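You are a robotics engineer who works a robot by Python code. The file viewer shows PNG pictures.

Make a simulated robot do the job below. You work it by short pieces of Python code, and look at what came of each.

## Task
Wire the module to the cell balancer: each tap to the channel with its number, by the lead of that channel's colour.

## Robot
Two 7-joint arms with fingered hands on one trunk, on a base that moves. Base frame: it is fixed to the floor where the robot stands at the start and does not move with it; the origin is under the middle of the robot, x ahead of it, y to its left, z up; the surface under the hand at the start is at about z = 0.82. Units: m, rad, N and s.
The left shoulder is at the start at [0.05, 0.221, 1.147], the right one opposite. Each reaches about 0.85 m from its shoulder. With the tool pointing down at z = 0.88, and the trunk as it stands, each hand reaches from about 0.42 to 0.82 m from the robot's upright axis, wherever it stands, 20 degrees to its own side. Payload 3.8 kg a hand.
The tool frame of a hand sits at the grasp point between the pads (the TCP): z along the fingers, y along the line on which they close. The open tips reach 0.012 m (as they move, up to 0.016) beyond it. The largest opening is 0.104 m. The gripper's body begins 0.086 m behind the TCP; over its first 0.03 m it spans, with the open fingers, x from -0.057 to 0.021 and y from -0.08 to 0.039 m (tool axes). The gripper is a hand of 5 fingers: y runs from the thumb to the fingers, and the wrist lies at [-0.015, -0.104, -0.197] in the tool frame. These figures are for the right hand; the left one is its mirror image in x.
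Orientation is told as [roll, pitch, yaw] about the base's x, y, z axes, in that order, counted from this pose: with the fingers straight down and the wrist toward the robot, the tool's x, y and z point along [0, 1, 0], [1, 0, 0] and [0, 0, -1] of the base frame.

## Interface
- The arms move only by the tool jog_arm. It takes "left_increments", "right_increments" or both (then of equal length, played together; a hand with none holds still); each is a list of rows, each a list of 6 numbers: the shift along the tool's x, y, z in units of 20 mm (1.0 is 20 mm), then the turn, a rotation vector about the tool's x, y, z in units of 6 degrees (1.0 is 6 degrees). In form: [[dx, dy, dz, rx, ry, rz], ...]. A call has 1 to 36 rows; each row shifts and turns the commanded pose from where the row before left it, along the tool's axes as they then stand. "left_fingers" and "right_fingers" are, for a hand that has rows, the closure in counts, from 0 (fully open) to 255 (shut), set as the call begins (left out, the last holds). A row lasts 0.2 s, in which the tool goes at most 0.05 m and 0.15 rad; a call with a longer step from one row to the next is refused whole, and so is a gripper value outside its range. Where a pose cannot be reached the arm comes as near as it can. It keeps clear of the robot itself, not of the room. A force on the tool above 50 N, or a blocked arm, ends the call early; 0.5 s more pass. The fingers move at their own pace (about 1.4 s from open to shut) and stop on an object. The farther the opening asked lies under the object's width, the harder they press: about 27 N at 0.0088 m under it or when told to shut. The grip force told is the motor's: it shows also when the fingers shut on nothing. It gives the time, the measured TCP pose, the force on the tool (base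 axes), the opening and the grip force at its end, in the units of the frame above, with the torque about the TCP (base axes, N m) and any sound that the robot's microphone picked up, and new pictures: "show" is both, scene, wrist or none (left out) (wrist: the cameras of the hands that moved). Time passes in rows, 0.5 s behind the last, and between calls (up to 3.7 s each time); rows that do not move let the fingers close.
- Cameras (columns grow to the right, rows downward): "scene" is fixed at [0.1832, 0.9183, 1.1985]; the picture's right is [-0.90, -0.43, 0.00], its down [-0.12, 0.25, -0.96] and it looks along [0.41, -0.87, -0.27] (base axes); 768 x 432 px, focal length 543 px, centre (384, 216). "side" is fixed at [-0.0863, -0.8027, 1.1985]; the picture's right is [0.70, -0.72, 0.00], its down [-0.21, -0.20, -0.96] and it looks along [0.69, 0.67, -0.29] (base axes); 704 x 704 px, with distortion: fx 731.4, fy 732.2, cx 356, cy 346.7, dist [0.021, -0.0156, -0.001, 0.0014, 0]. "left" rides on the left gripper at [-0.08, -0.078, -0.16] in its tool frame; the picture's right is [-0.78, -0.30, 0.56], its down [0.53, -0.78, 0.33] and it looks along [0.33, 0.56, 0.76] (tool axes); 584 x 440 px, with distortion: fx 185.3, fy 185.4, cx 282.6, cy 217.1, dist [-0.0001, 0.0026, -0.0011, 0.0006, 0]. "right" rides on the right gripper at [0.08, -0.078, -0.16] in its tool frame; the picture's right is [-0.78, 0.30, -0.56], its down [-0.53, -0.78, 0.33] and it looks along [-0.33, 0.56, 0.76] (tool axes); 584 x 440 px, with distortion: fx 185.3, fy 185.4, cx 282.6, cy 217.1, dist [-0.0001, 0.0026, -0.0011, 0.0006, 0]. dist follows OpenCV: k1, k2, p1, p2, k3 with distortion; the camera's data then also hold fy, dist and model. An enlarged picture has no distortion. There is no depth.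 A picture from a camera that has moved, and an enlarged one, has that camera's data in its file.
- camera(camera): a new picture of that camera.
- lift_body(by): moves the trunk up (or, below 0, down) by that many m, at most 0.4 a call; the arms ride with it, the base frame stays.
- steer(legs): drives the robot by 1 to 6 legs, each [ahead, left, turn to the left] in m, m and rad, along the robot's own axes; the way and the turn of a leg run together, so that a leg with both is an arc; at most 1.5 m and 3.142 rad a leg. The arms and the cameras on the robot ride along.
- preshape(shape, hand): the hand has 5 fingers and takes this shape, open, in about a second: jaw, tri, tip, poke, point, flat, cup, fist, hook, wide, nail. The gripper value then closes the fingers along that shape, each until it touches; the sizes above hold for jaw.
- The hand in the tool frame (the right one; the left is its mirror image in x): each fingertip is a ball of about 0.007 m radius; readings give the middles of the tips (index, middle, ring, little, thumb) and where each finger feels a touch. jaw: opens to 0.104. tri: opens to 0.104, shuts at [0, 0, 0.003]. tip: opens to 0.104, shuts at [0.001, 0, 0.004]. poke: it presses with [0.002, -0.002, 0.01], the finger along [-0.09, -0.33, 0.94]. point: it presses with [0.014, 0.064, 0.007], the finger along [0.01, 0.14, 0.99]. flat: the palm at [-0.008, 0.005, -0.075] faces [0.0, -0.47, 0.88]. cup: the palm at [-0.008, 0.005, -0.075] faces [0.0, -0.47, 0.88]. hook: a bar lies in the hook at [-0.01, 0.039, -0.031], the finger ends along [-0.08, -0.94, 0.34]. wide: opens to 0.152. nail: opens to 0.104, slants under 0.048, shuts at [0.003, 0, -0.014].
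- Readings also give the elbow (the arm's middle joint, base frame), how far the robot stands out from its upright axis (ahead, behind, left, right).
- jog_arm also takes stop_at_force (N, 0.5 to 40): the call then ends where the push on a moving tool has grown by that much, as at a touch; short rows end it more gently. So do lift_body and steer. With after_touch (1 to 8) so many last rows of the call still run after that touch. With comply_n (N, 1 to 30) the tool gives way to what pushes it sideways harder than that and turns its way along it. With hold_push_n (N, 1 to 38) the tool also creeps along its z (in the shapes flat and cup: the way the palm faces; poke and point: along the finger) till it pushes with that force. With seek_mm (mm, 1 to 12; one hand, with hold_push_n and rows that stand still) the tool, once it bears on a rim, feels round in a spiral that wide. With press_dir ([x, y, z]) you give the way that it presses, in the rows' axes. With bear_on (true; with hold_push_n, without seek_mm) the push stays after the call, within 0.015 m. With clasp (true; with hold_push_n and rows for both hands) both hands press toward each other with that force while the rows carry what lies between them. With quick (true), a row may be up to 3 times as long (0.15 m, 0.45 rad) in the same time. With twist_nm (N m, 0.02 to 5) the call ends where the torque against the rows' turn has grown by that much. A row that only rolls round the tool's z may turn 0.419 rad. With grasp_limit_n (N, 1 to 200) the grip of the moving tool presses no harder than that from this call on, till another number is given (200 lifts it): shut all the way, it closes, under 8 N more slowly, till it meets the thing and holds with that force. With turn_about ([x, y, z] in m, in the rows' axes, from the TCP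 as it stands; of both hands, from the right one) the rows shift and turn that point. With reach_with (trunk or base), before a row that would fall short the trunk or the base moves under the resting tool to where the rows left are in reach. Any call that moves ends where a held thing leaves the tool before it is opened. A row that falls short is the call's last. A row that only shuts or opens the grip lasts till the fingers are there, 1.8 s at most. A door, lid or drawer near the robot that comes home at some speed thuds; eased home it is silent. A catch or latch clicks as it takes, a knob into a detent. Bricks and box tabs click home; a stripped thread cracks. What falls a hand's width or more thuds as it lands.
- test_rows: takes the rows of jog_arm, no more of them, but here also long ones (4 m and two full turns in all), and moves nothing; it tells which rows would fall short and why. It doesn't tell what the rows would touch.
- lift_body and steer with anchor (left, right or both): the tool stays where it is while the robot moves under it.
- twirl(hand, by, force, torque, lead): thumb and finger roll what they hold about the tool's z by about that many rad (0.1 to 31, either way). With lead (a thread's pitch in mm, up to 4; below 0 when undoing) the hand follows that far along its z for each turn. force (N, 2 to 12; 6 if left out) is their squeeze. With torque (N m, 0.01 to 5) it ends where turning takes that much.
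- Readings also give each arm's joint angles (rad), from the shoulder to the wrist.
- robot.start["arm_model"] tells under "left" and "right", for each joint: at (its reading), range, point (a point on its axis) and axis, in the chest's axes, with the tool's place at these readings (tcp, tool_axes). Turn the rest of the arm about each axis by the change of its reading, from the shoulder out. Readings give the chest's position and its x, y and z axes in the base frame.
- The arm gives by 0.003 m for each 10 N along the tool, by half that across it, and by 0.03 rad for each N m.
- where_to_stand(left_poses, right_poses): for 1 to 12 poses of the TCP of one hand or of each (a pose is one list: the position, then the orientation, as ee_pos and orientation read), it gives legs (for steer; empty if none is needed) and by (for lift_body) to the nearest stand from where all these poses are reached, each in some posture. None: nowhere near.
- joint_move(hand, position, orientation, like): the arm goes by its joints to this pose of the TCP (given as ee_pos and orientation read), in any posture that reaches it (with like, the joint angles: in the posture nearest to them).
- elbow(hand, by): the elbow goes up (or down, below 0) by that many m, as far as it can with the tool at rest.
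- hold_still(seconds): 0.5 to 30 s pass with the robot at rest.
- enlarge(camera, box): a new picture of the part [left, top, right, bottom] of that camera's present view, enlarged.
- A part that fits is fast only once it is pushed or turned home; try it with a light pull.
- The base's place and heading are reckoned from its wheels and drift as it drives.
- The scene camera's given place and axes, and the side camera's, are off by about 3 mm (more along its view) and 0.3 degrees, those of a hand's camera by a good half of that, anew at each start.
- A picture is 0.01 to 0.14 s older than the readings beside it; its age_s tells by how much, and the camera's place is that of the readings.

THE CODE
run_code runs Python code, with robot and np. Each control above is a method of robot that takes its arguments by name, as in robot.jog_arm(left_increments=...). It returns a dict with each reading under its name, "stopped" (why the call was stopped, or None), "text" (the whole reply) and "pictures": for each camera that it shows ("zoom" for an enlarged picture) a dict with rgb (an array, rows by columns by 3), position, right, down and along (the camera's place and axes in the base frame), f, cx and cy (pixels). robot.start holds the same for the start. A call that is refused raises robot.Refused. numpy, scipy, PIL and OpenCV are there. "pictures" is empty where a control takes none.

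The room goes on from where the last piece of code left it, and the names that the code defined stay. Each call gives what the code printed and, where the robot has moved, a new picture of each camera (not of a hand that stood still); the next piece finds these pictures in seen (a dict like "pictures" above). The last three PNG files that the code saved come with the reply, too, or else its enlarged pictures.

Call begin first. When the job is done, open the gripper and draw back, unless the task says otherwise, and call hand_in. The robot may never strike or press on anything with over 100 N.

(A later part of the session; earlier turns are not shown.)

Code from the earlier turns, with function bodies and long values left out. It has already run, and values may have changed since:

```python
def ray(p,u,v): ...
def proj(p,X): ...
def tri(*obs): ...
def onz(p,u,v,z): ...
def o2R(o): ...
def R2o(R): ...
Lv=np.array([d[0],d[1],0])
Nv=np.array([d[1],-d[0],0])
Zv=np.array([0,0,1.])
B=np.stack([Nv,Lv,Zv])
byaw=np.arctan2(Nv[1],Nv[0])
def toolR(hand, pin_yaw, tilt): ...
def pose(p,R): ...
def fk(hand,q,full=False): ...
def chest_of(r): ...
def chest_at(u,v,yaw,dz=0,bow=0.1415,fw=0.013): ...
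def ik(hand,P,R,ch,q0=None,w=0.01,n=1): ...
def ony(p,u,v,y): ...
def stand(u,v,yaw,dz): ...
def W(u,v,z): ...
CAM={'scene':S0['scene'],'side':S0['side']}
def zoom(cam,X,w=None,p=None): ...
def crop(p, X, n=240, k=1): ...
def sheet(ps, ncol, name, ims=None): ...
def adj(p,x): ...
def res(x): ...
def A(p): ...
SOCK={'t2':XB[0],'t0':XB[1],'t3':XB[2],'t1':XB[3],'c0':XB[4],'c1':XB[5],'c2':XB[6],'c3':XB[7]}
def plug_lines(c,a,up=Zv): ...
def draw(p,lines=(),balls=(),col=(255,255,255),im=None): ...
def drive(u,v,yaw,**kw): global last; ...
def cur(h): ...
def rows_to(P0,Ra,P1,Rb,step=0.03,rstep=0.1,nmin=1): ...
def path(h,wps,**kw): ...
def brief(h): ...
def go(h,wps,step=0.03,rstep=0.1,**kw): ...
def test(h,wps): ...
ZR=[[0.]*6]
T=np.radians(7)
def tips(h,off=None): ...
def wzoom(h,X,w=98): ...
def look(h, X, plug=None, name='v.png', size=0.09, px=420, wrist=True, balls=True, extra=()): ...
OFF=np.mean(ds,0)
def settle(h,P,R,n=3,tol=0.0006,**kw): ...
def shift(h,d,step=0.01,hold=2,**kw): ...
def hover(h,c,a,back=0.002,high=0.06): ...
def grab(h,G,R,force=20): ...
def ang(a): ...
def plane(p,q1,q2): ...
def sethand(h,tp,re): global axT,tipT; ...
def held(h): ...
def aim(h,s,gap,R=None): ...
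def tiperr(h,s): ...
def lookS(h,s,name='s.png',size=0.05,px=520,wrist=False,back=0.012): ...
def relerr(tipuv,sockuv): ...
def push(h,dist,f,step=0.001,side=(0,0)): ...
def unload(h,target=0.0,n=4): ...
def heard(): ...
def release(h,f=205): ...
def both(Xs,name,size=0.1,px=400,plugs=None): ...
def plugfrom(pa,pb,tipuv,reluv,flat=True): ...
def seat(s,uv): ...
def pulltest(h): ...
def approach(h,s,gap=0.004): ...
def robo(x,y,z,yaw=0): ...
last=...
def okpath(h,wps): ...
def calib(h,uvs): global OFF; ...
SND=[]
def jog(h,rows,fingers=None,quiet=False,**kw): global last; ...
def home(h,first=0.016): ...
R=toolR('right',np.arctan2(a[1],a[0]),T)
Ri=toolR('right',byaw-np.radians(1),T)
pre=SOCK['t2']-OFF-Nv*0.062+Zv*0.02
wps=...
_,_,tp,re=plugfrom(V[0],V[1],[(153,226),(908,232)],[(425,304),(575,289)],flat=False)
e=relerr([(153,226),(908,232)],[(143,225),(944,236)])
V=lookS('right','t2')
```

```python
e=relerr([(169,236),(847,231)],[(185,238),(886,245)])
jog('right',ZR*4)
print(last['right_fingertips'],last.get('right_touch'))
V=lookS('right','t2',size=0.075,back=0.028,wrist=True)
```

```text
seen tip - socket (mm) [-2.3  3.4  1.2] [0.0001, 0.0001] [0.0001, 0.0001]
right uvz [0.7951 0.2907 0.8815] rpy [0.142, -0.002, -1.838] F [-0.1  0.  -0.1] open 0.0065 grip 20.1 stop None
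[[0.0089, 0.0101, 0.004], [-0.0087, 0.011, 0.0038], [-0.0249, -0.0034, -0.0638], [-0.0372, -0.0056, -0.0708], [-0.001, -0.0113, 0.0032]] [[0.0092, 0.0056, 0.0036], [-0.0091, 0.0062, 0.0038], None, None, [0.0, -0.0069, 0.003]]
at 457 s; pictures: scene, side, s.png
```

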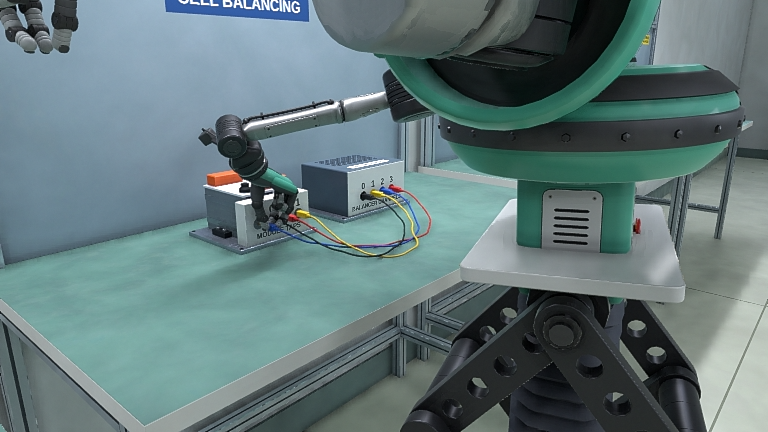

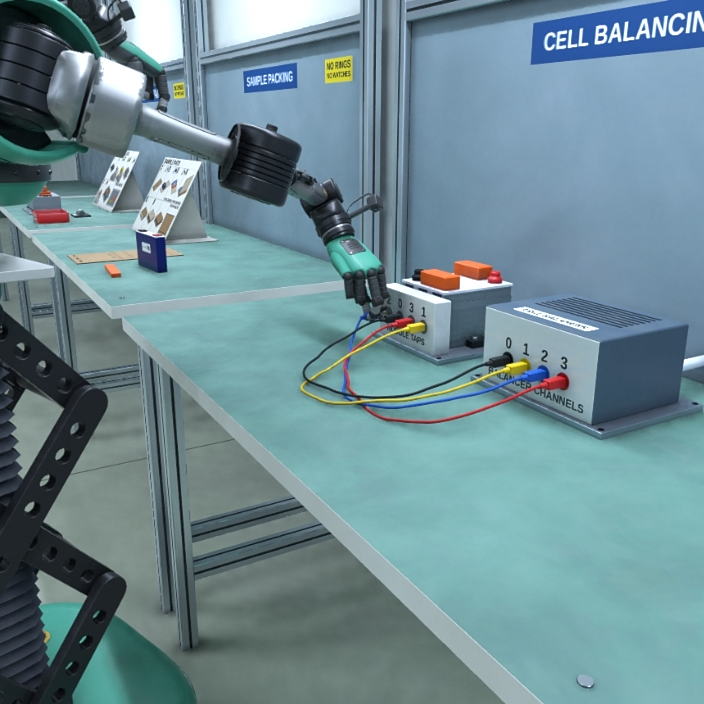

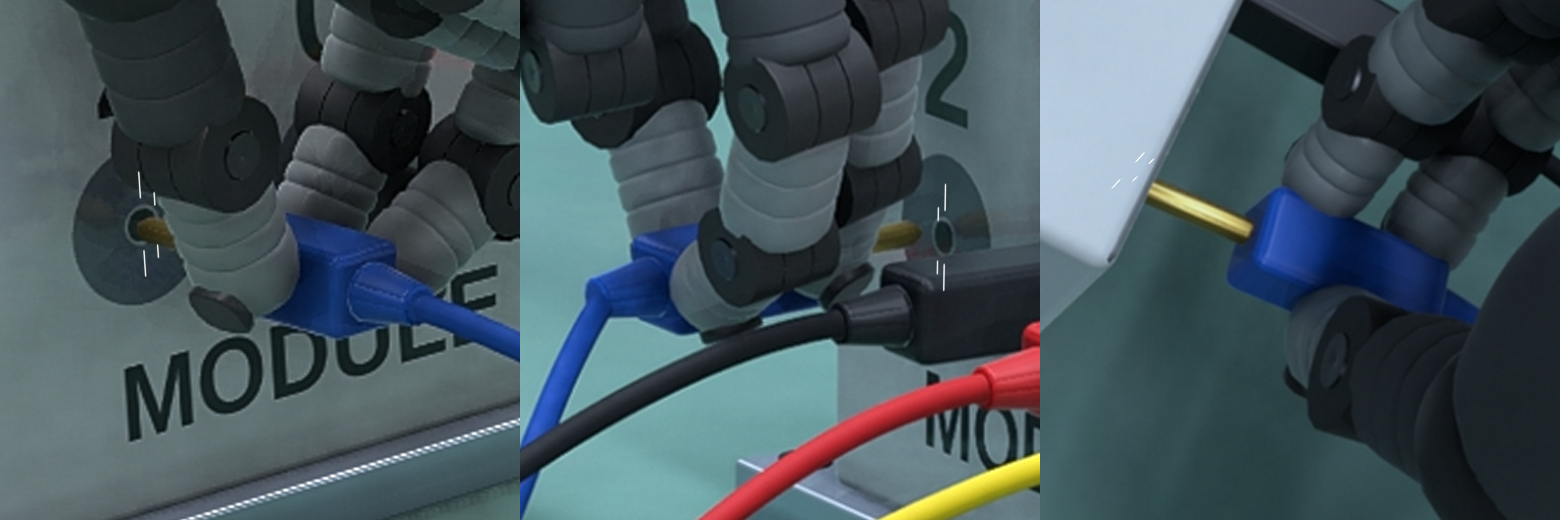

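```python
_,_,tp,re=plugfrom(V[0],V[1],[(137,227),(921,232)],[(421,304),(597,297)],flat=False)
sethand('right',tp,re)
P1,R1=aim('right','t2',0.004)
jog('right',path('right',[(P1,R1)],step=0.002,rstep=0.02)+ZR*3);tiperr('right','t2')
V=lookS('right','t2',size=0.075,back=0.028,wrist=True)
```

```text
tip [0.8274 0.2929 0.8771] [0.0, 0.0] rel [0.7693 0.287  0.8758] [0.0001, 0.0001] len 0.0584 yaw,pitch [5.7 1.2]
in hand [ 0.032  -0.0044  0.0101] [ 0.9887 -0.091   0.1192]
right uvz [0.7927 0.2911 0.8817] rpy [0.125, 0.002, -1.936] F [ 0.1  0.1 -0.3] open 0.0055 grip 20.0 stop None
tip - socket (mm) [-4.6 -0.1  0.2] yaw,pitch [0.1 0.3]
at 459 s; pictures: scene, right, side, s.png
```

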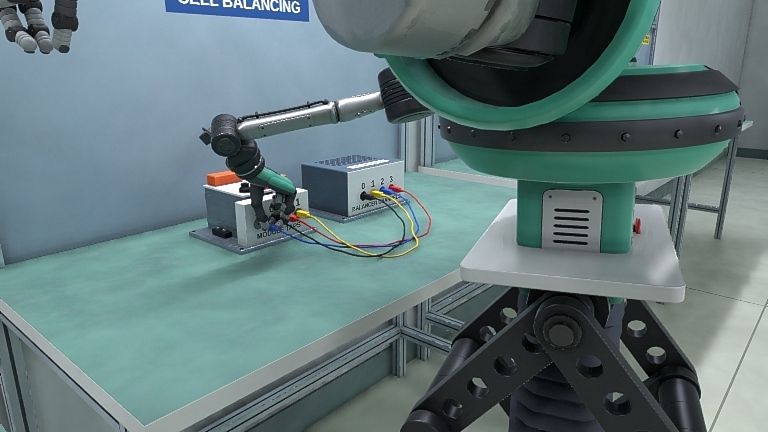

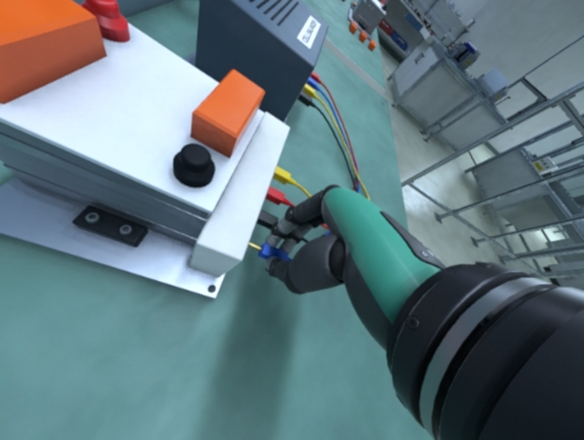

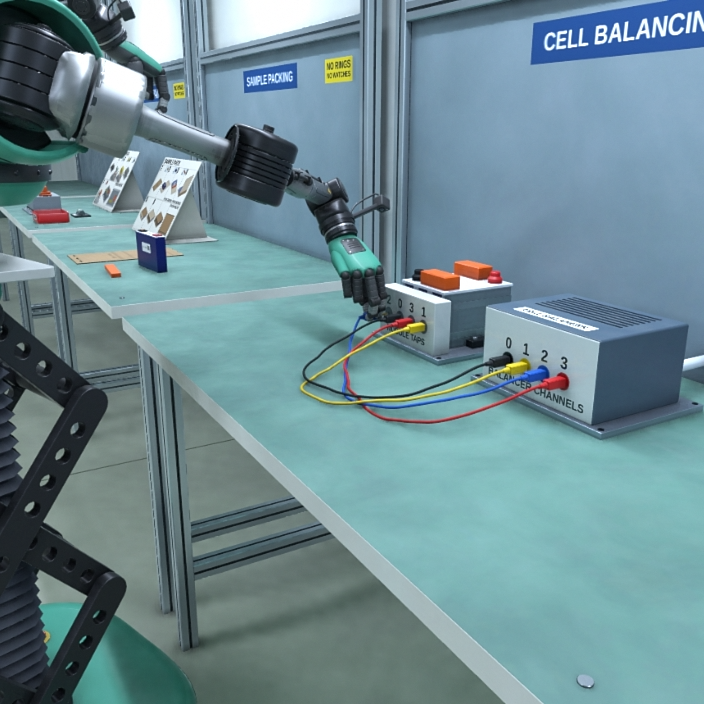

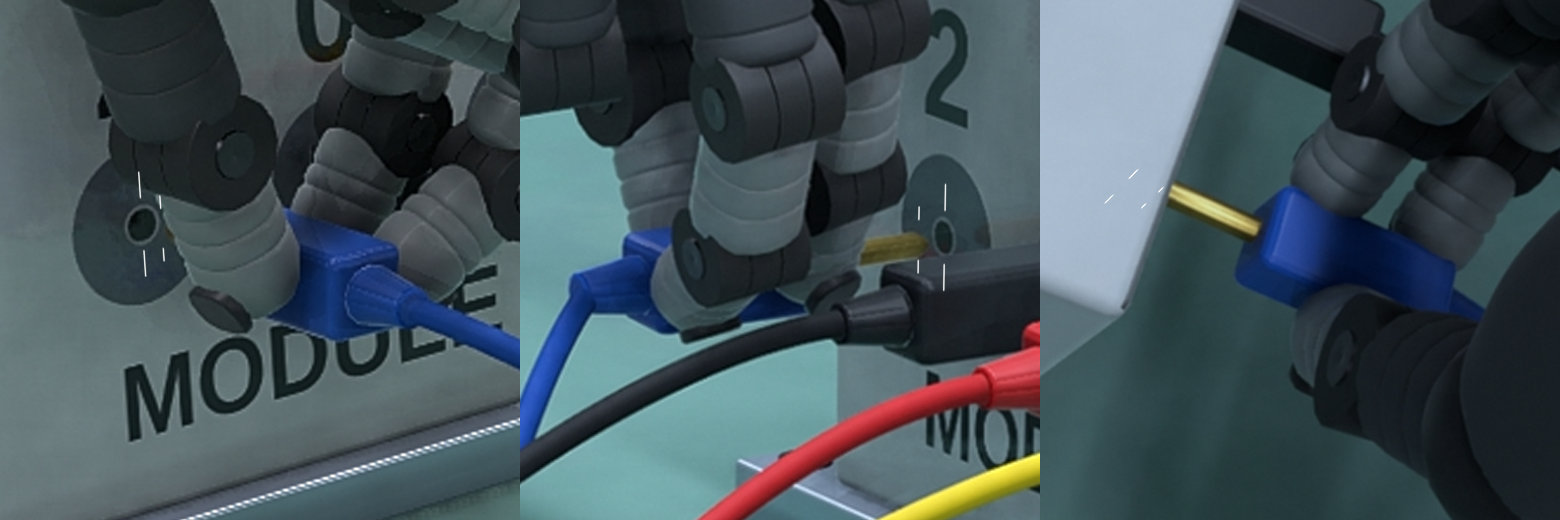

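```python
_,_,tp,re=plugfrom(V[0],V[1],[(166,233),(931,243)],[(410,309),(580,291)],flat=False)
e=relerr([(166,233),(931,243)],[(143,225),(944,236)])
shift('right',-Lv*e[1]*0.7-Zv*e[2]*0.7+Nv*(-e[0]-0.002),step=0.002,hold=2)
V=lookS('right','t2')
```

```text
tip [0.8264 0.2887 0.876 ] [0.0005, 0.0005] rel [0.7681 0.2899 0.8761] [0.0002, 0.0002] len 0.0583 yaw,pitch [-1.2 -0.1]
seen tip - socket (mm) [-3.3 -1.5 -0.6] [0.0005, 0.0005] [0.0002, 0.0002]
right uvz [0.7948 0.2921 0.8819] rpy [0.125, 0.0, -1.936] F [ 0.4 -0.1 -0.3] open 0.007 grip 19.6 stop None
at 459 s; pictures: scene, side, s.png
```

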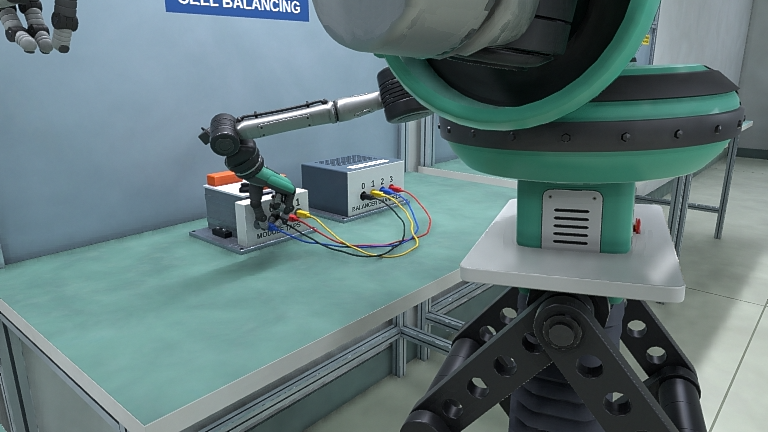

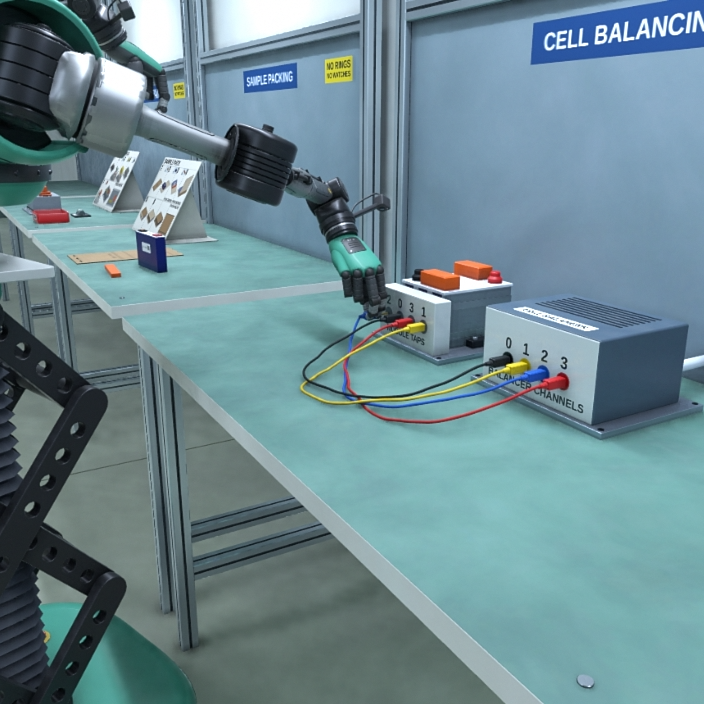

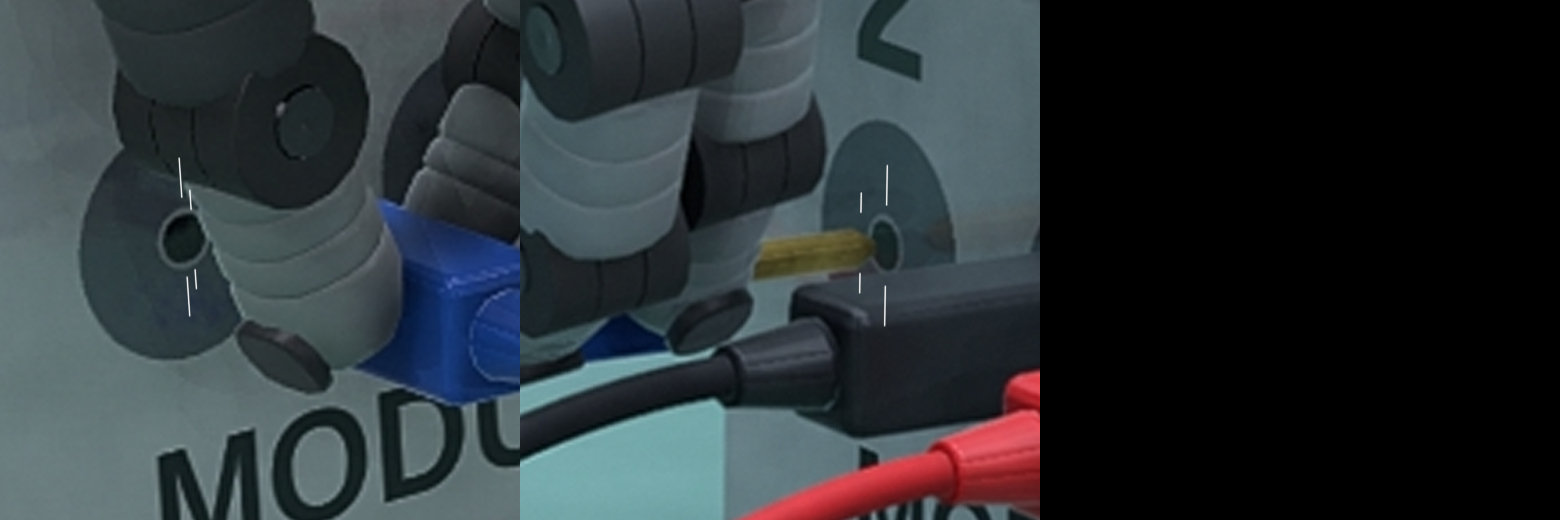

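```python
o_,d_=ray(V[1],876,244);S=SOCK['t2']
for gap in(0.001,0.002,0.003):
    X=o_+d_*((S@Nv-gap-o_@Nv)/(d_@Nv));print(gap,(B@(X-S)*1000).round(1),proj(V[0],X))
V=lookS('right','t2',size=0.075,back=0.028,wrist=True)
```

```text
0.001 [-1.   0.2  0.3] [[188.5036 236.0398]]
0.002 [-2.  -1.4  0.8] [[207.8193 229.8663]]
0.003 [-3.  -3.   1.2] [[227.1219 223.697 ]]
at 459 s; pictures: s.png
```

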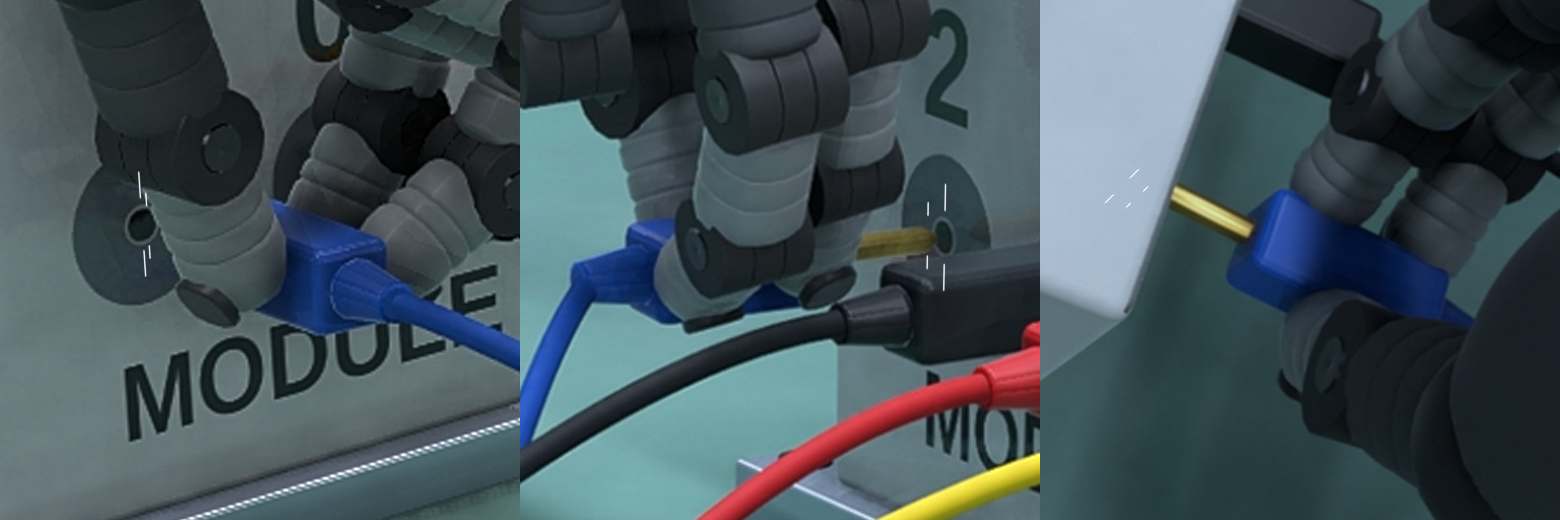

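```python
re,_=tri((V[0],395,303),(V[1],580,281));o_,d_=ray(V[1],938,236)
w=o_-re;b_=w@d_;tt=-b_+np.array([-1,1])*np.sqrt(b_*b_-(w@w-0.0583**2));cands=[o_+d_*t_ for t_ in tt]
tp=max(cands,key=lambda X:(X-re)@Nv);e=B@(tp-SOCK['t2']);print(e*1000,ang(tp-re),B@(re-SOCK['t2'])*1000)
Pst,_=cur('right')
push('right',-e[0]+0.004,3,side=(-e[1]*0.8,-e[2]*0.8))
V=lookS('right','t2',size=0.06,back=0.02)
```

```text
[-2.4114 -2.0804  0.9928] [-3.5  0.4] [-60.6034   1.445    0.5917]
right uvz [0.7999 0.2929 0.8826] rpy [0.125, 0.0, -1.938] F [-0.3  0.3 -0.5] open 0.0071 grip 20.0 stop None
moved (mm) [5.1 0.8 0.7] []
at 461 s; pictures: scene, right, side, s.png
```

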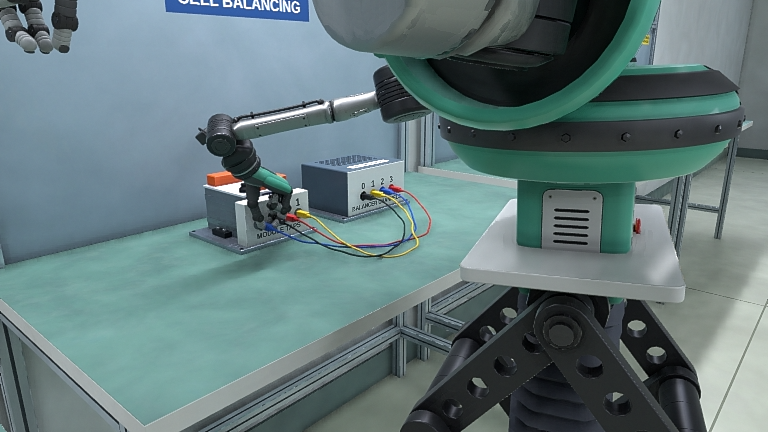

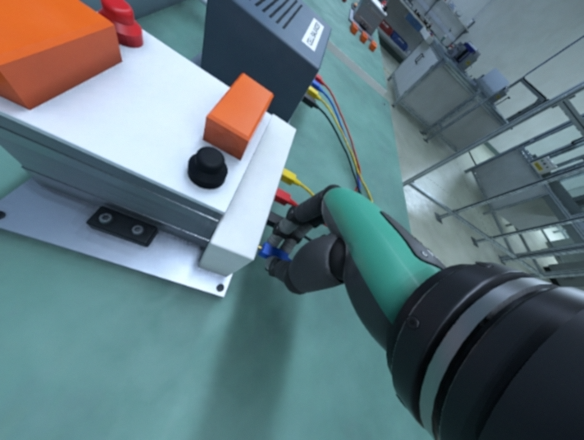

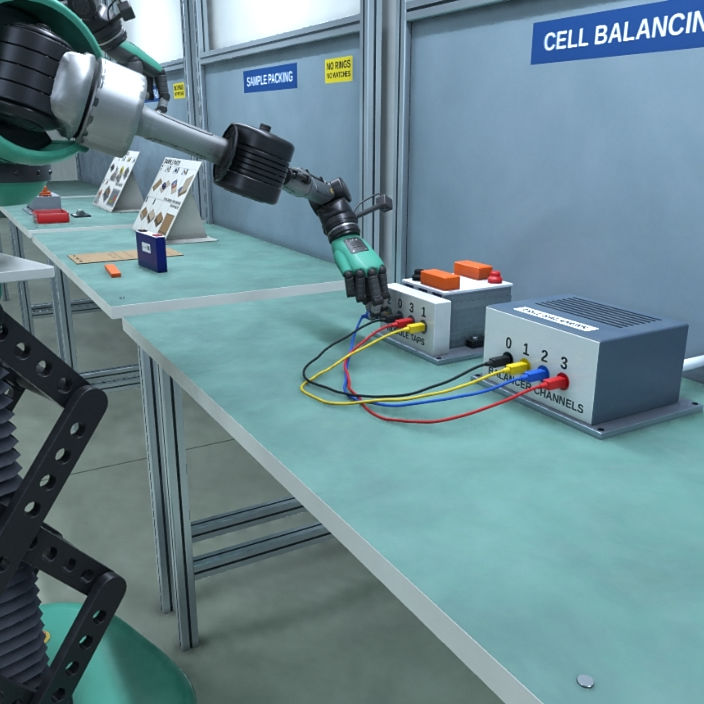

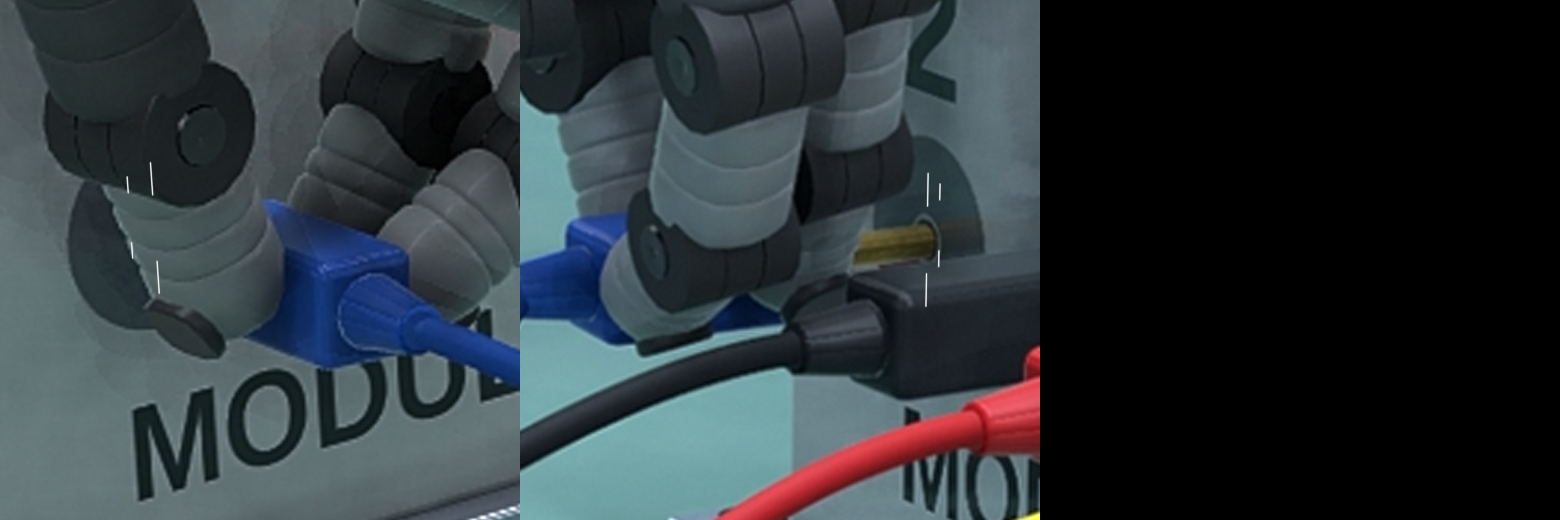

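```python
push('right',0.003,4,side=(-0.0012,-0.0003))
ok=home('right',first=0.015)
V=lookS('right','t2',size=0.07,back=0.02)
```

```text
right uvz [0.8027 0.2926 0.8821] rpy [0.125, 0.002, -1.936] F [-1.8  1.5  1.4] open 0.0071 grip 19.5 stop None
moved (mm) [7.8 0.6 0.2] []
right uvz [0.8153 0.2921 0.8826] rpy [0.119, -0.003, -1.939] F [-9.2 -0.2  1. ] open 0.0072 grip 19.6 stop None
moved (mm) [20.5  0.1  0.7] []
SOUND (467.5, ['heard: snap'])
right uvz [0.8168 0.2921 0.8807] rpy [0.117, -0.003, -1.939] F [-10.9  -1.7  -0.7] open 0.0072 grip 20.1 stop None
moved (mm) [22.   0.1 -1.2] ['heard: snap']
right uvz [0.817  0.2919 0.8808] rpy [0.119, -0.003, -1.937] F [-11.9  -0.7   0.6] open 0.0062 grip 20.1 stop None
snap [[0.0088, 0.006, 0.0037], [-0.0101, 0.0068, 0.0038], None, None, [0.0, -0.0074, 0.003]]
at 469 s; pictures: scene, right, side, s.png
```

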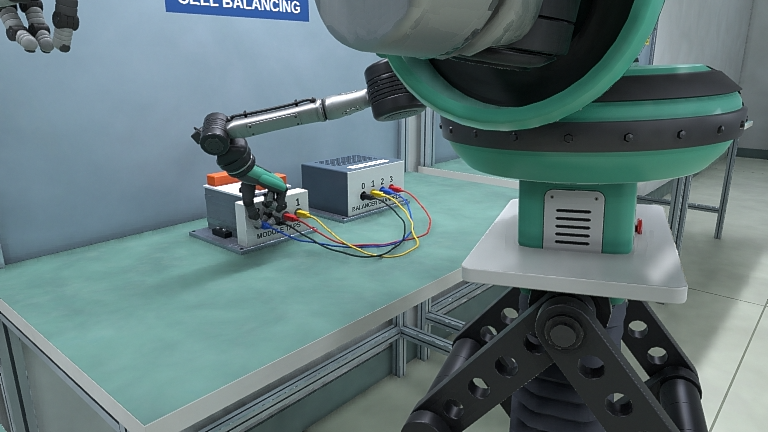

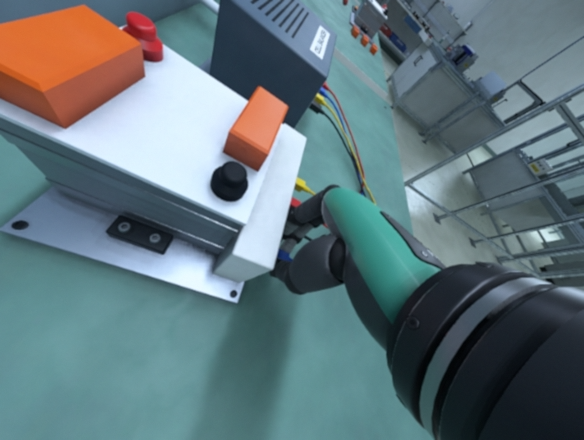

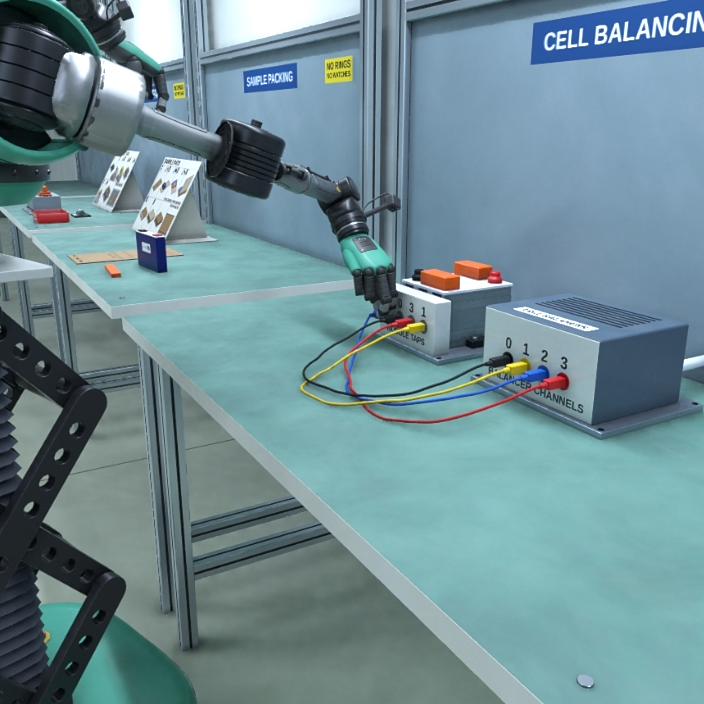

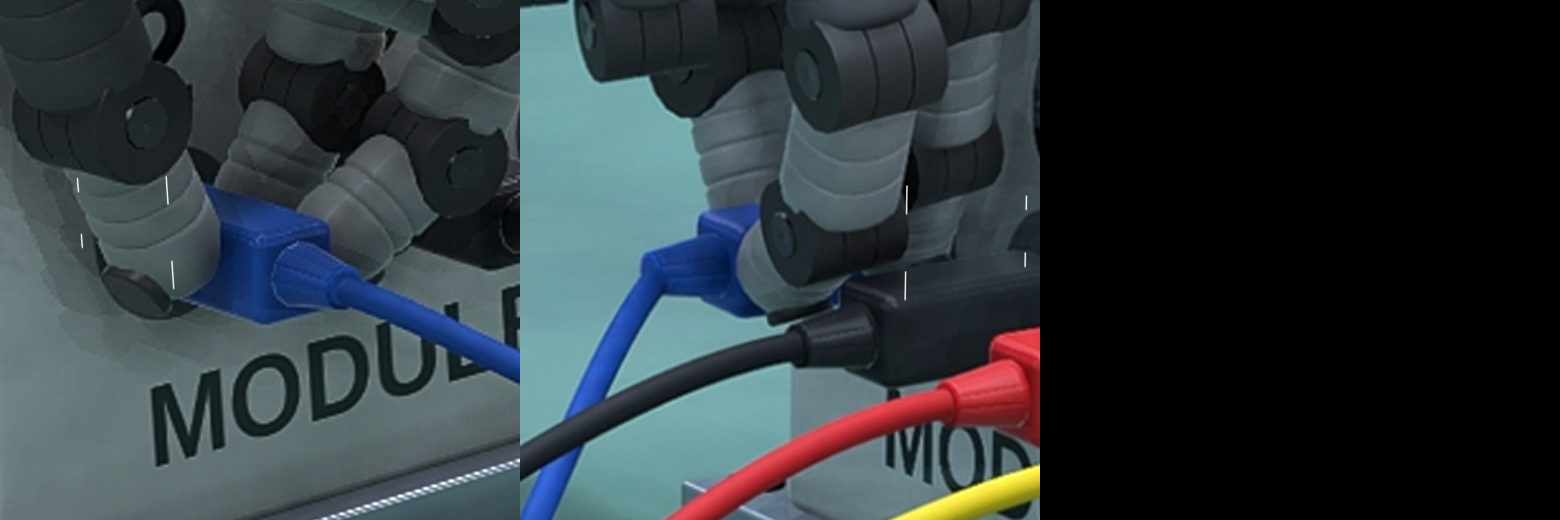

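```python
seat('t2',[(342,289),(652,270)])
pulltest('right');release('right',f=212)
go('right',[(W(0.66,0.25,1.06),toolR('right',byaw+np.radians(70),0))],step=0.02)
last=robot.hold_still(seconds=3);print(heard())
Mt=(SOCK['t0']+SOCK['t3'])/2-Nv*0.02;Mc=(SOCK['c1']+SOCK['c2'])/2-Nv*0.02
mod=lambda ks:[l for k in ks for l in plug_lines(SOCK[k]-Nv*0.015,Nv)[:-2]]
ps=[]
for cam in CAM:
    for X in(Mt,Mc):
        p=A(zoom(cam,X,w=150 if cam=='scene' else 130));n=0.15*p['f']/((X-p['position'])@p['along']);ps.append(crop(p,X,n,640/n))
V=sheet(ps,2,'all.png')
print(SND)
```

```text
cord end - socket (mm) [-39.4   1.4   0.5] [0.0003, 0.0003]
right uvz [0.8156 0.2929 0.8831] rpy [0.125, 0.0, -1.934] F [ 3.3 -1.8 -1.7] open 0.0061 grip 19.8 stop None
pull []
[]
right uvz [0.8158 0.2928 0.8826] rpy [0.119, -0.001, -1.939] F [-1.5 -1.6  1. ] open 0.0068 grip 19.8 stop None
right uvz [0.8159 0.2949 0.8824] rpy [0.12, -0.004, -1.94] F [0.4 0.5 1.3] open 0.0188 grip 0.1 stop None
[]
right uvz [0.8005 0.2942 0.9256] rpy [0.119, -0.001, -1.938] F [ 0.6 -0.8 -0.6] open 0.0183 grip 0.0 stop None
[]
right uvz [0.7587 0.292  0.9652] rpy [0.12, -0.001, -1.939] F [-1.2  0.6 -0.6] open 0.0183 grip 0.1 stop None
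right uvz [0.6615 0.2507 1.0609] rpy [-0.005, -0.002, -0.624] F [ 0.4  0.5 -0.1] open 0.0183 grip 0.0 stop None
[]
[(360.8, ['heard: snap']), (415.7, ['heard: snap']), (467.5, ['heard: snap'])]
at 489 s; pictures: scene, right, side, all.png
```

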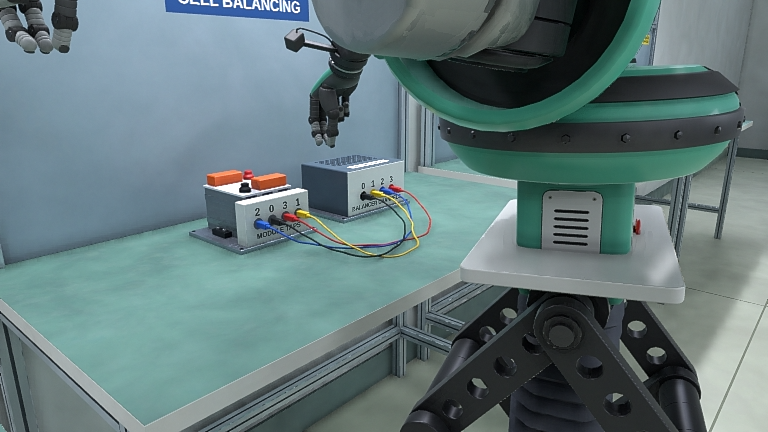

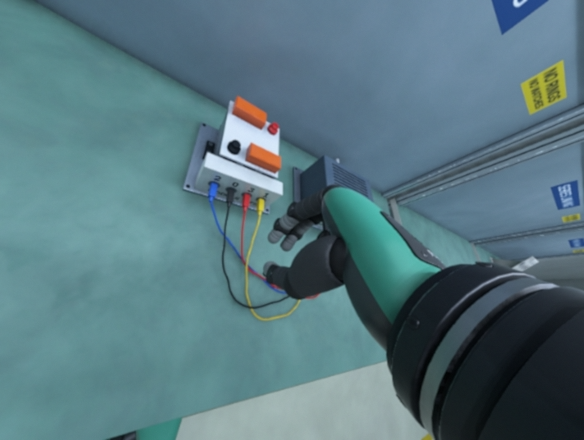

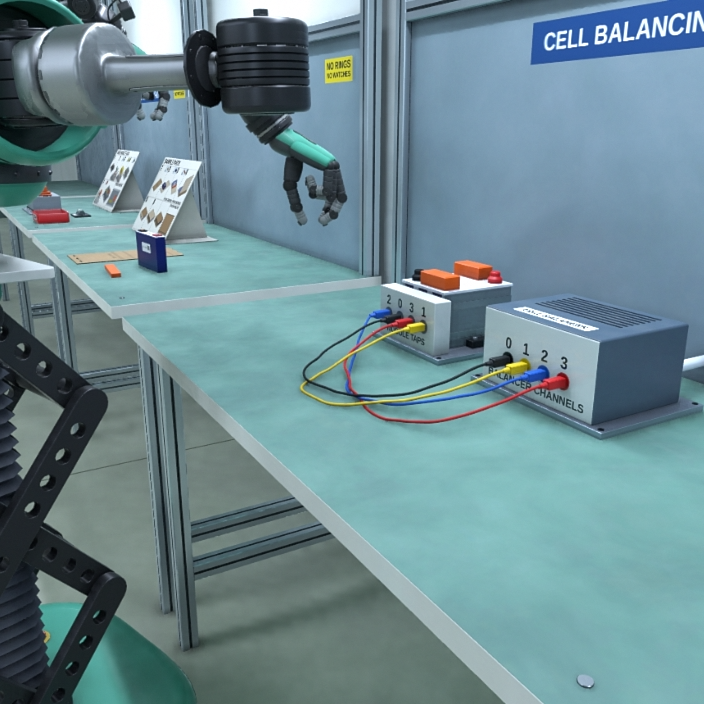

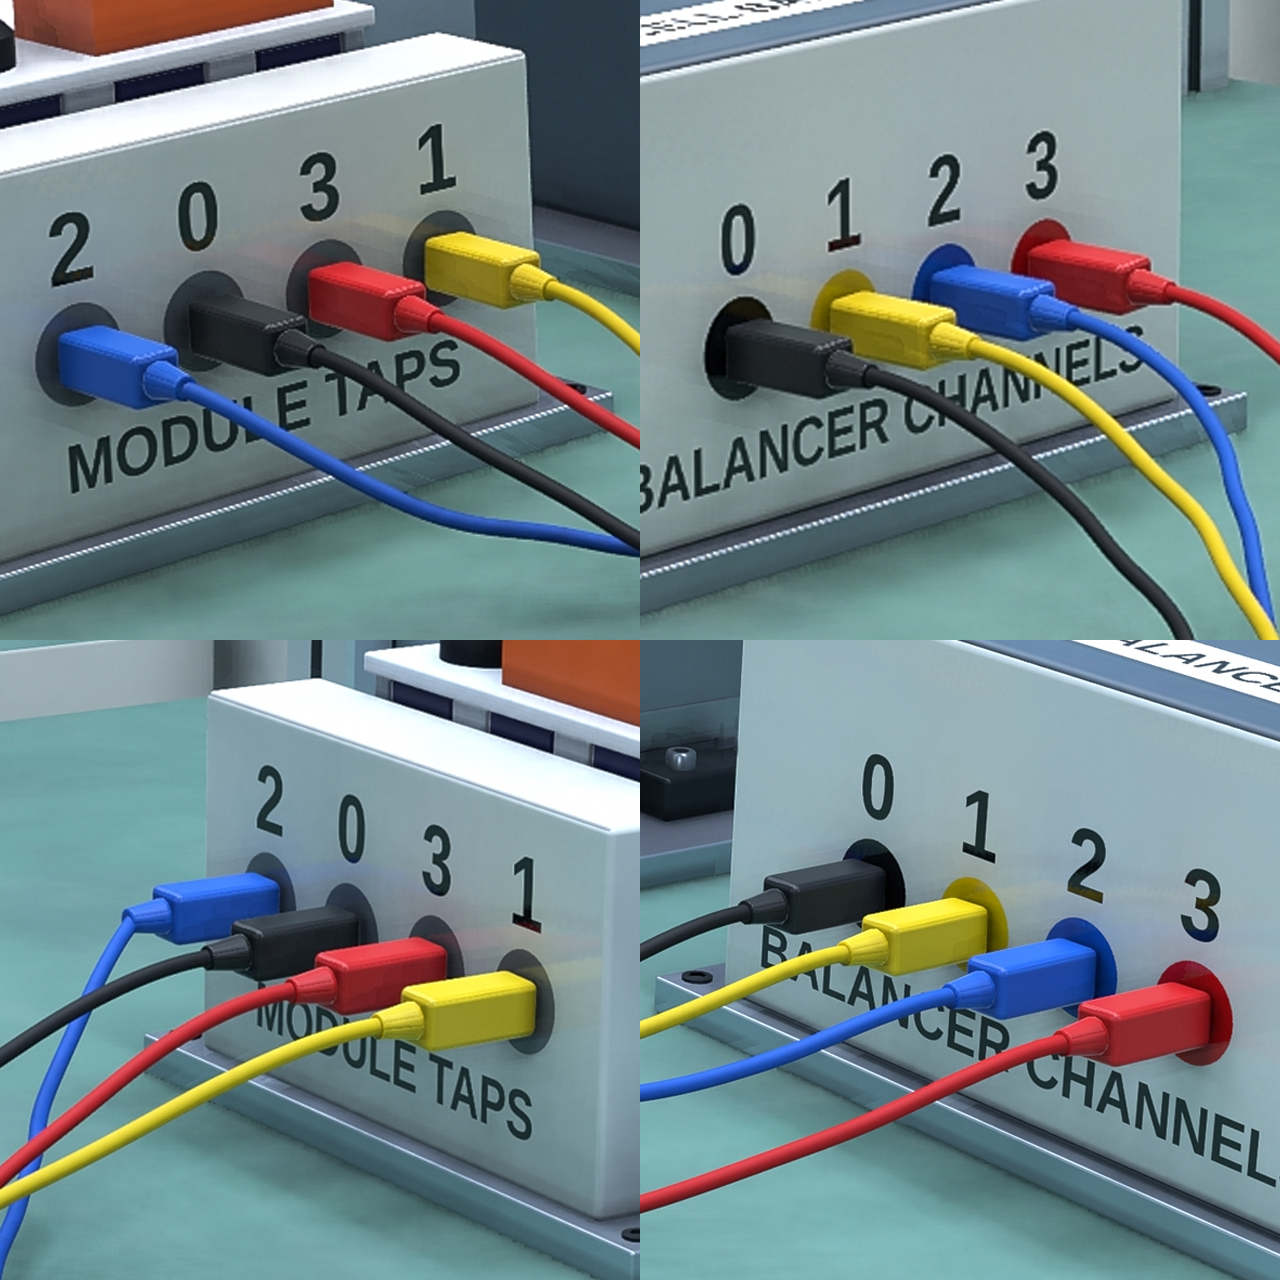

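```python
for k,i,uv in [('t2',0,[(184,383),(131,917)]),('t0',0,[(314,354),(209,958)]),('t3',0,[(435,320),(294,991)]),('t1',0,[(549,288),(381,1024)]),('c0',1,[(870,376),(746,912)]),('c1',1,[(972,346),(843,953)]),('c2',1,[(1071,318),(951,995)]),('c3',1,[(1168,291),(1064,1041)])]:
    re,e2=tri((V[i],*uv[0]),(V[i+2],*uv[1]));print(k,(B@(re-SOCK[k])*1000).round(1),e2)
Ri=toolR('right',byaw-np.radians(2),T);Gy=W(0.8155,0.1835,0.882)
wps=[(Gy-Nv*0.05+Zv*0.09,Ri),(Gy-Nv*0.012+Zv*0.04,Ri),(Gy-Nv*0.003+Zv*0.016,Ri)]
if okpath('right',wps+[(Gy,Ri)]):
    go('right',wps[:2],step=0.015,rstep=0.09,fingers=207);jog('right',ZR*2)
    jog('right',path('right',wps[2:],step=0.004)+ZR*3)
    V=look('right',SOCK['t1']-Nv*0.015+Zv*0.012,None,name='a.png',size=0.08,px=480,balls=False)
```

```text
t2 [-38.8   0.3   0.9] [0.0, 0.0]
t0 [-39.5  -0.2  -0.7] [0.0002, 0.0002]
t3 [-39.2  -0.7  -0.5] [0.0001, 0.0001]
t1 [-38.8   0.   -0.2] [0.0002, 0.0002]
c0 [-39.6  -0.2  -0.2] [0.0, 0.0]
c1 [-39.7   0.4  -0. ] [0.0003, 0.0003]
c2 [-38.9   0.    0.1] [0.0001, 0.0001]
c3 [-38.7  -0.2   0.2] [0.0, 0.0]
every row is in reach
right uvz [0.8029 0.1856 0.9232] rpy [0.117, 0.002, -1.872] F [ 0.2  0.9 -0.2] open 0.019 grip 0.0 stop None
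right uvz [0.803  0.1857 0.9228] rpy [0.117, 0.004, -1.881] F [ 0.2 -0.3  0.3] open 0.019 grip 0.1 stop None
right uvz [0.8112 0.1826 0.8982] rpy [0.126, 0.002, -1.881] F [0.1 0.3 0. ] open 0.019 grip 0.0 stop None
at 496 s; pictures: scene, right, side, a.png
```

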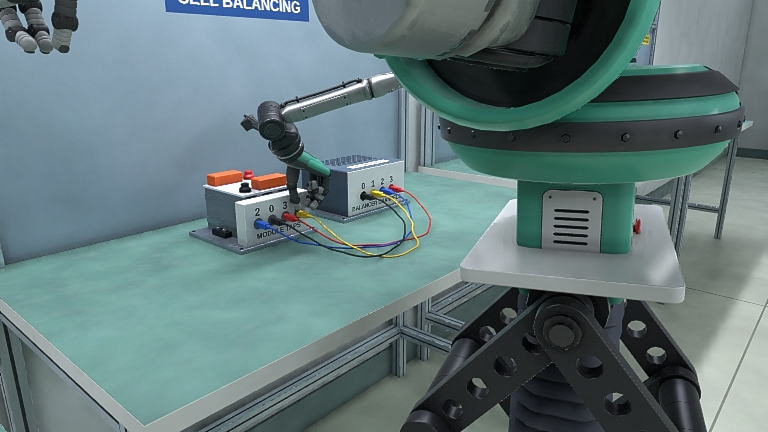

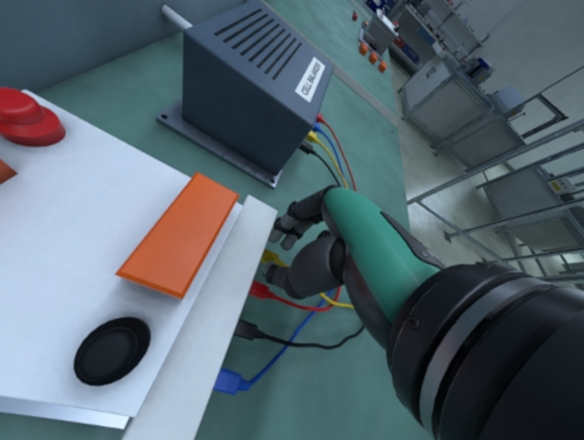

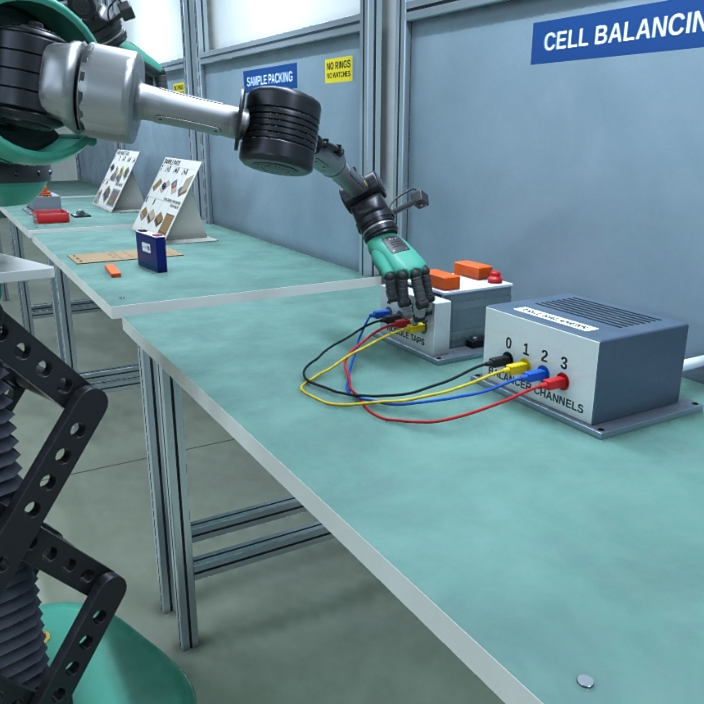

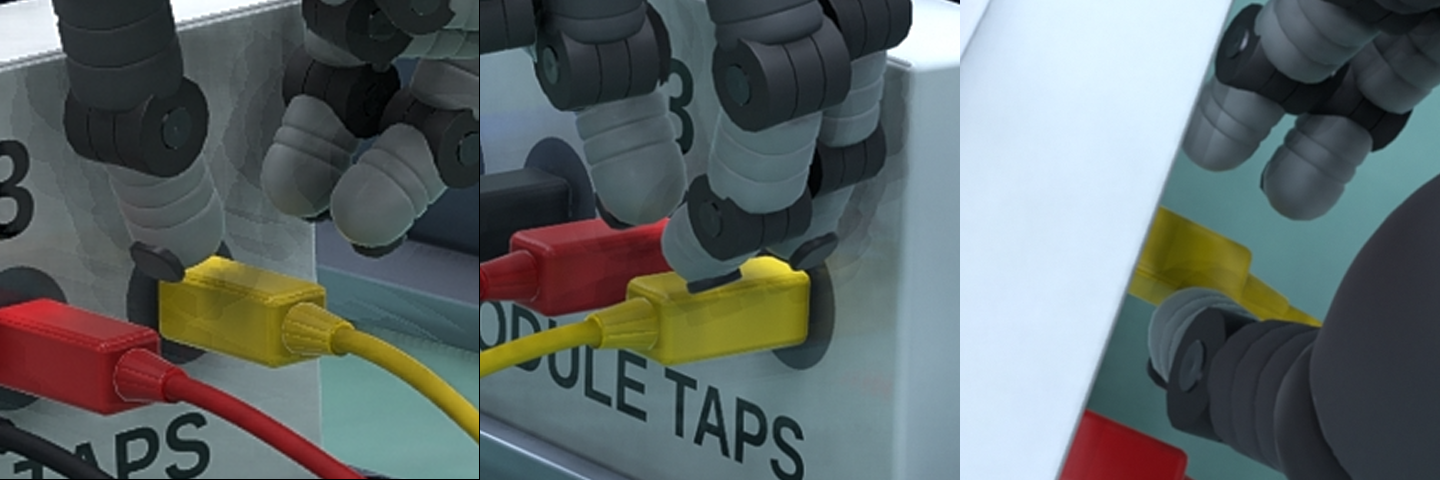

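```python
d=Gy-cur('right')[0]
shift('right',d,step=0.002,hold=0,stop_at_force=3)
if not last['stopped']:
    jog('right',ZR*5,fingers=255,grasp_limit_n=20);print(last.get('right_touch'))
    shift('right',Nv*0.004,step=0.0005,hold=0,stop_at_force=6);jog('right',ZR*3)
    Va=lookS('right','t1',size=0.07,back=0.02,name='a.png')
    F=np.array(last['right_mean force'])@Nv
    shift('right',-Nv*min(0.007,0.00055*(3.5-F)),step=0.0005,hold=0,stop_at_force=float(max(1.5,3.5-F)),quiet=True);jog('right',ZR*3);print(last.get('right_touch'))
    V=lookS('right','t1',size=0.07,back=0.02,name='b.png')
```

```text
right uvz [0.8162 0.1843 0.8813] rpy [0.126, 0.002, -1.881] F [-0.9  0.8  0.1] open 0.019 grip 0.0 stop None
right uvz [0.816  0.184  0.8812] rpy [0.126, 0.002, -1.881] F [ 0.2 -0.6  0.2] open 0.0079 grip 19.7 stop None
[[0.0092, 0.0066, 0.0041], [-0.0092, 0.0062, 0.0029], None, None, [-0.0003, -0.0058, 0.0026]]
right uvz [0.8165 0.184  0.8809] rpy [0.128, 0.001, -1.882] F [-3.1 -2.2  0.5] open 0.008 grip 19.9 stop stopped in row 9 (right hand): the force on the tool changed by as much as was asked; the commanded pose now lies on the row's line, as far along as the tool got
right uvz [0.8165 0.184  0.8809] rpy [0.128, 0.001, -1.882] F [-3.2 -1.8  0.6] open 0.008 grip 19.6 stop None
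right uvz [0.8142 0.1833 0.8821] rpy [0.131, 0.004, -1.882] F [ 5.9 -1.2 -0.3] open 0.0079 grip 19.8 stop None
[[0.0093, 0.0061, 0.0035], [-0.0087, 0.0072, 0.0032], None, None, [0.0009, -0.0056, 0.003]]
at 506 s; pictures: scene, right, side, a.png, b.png
```

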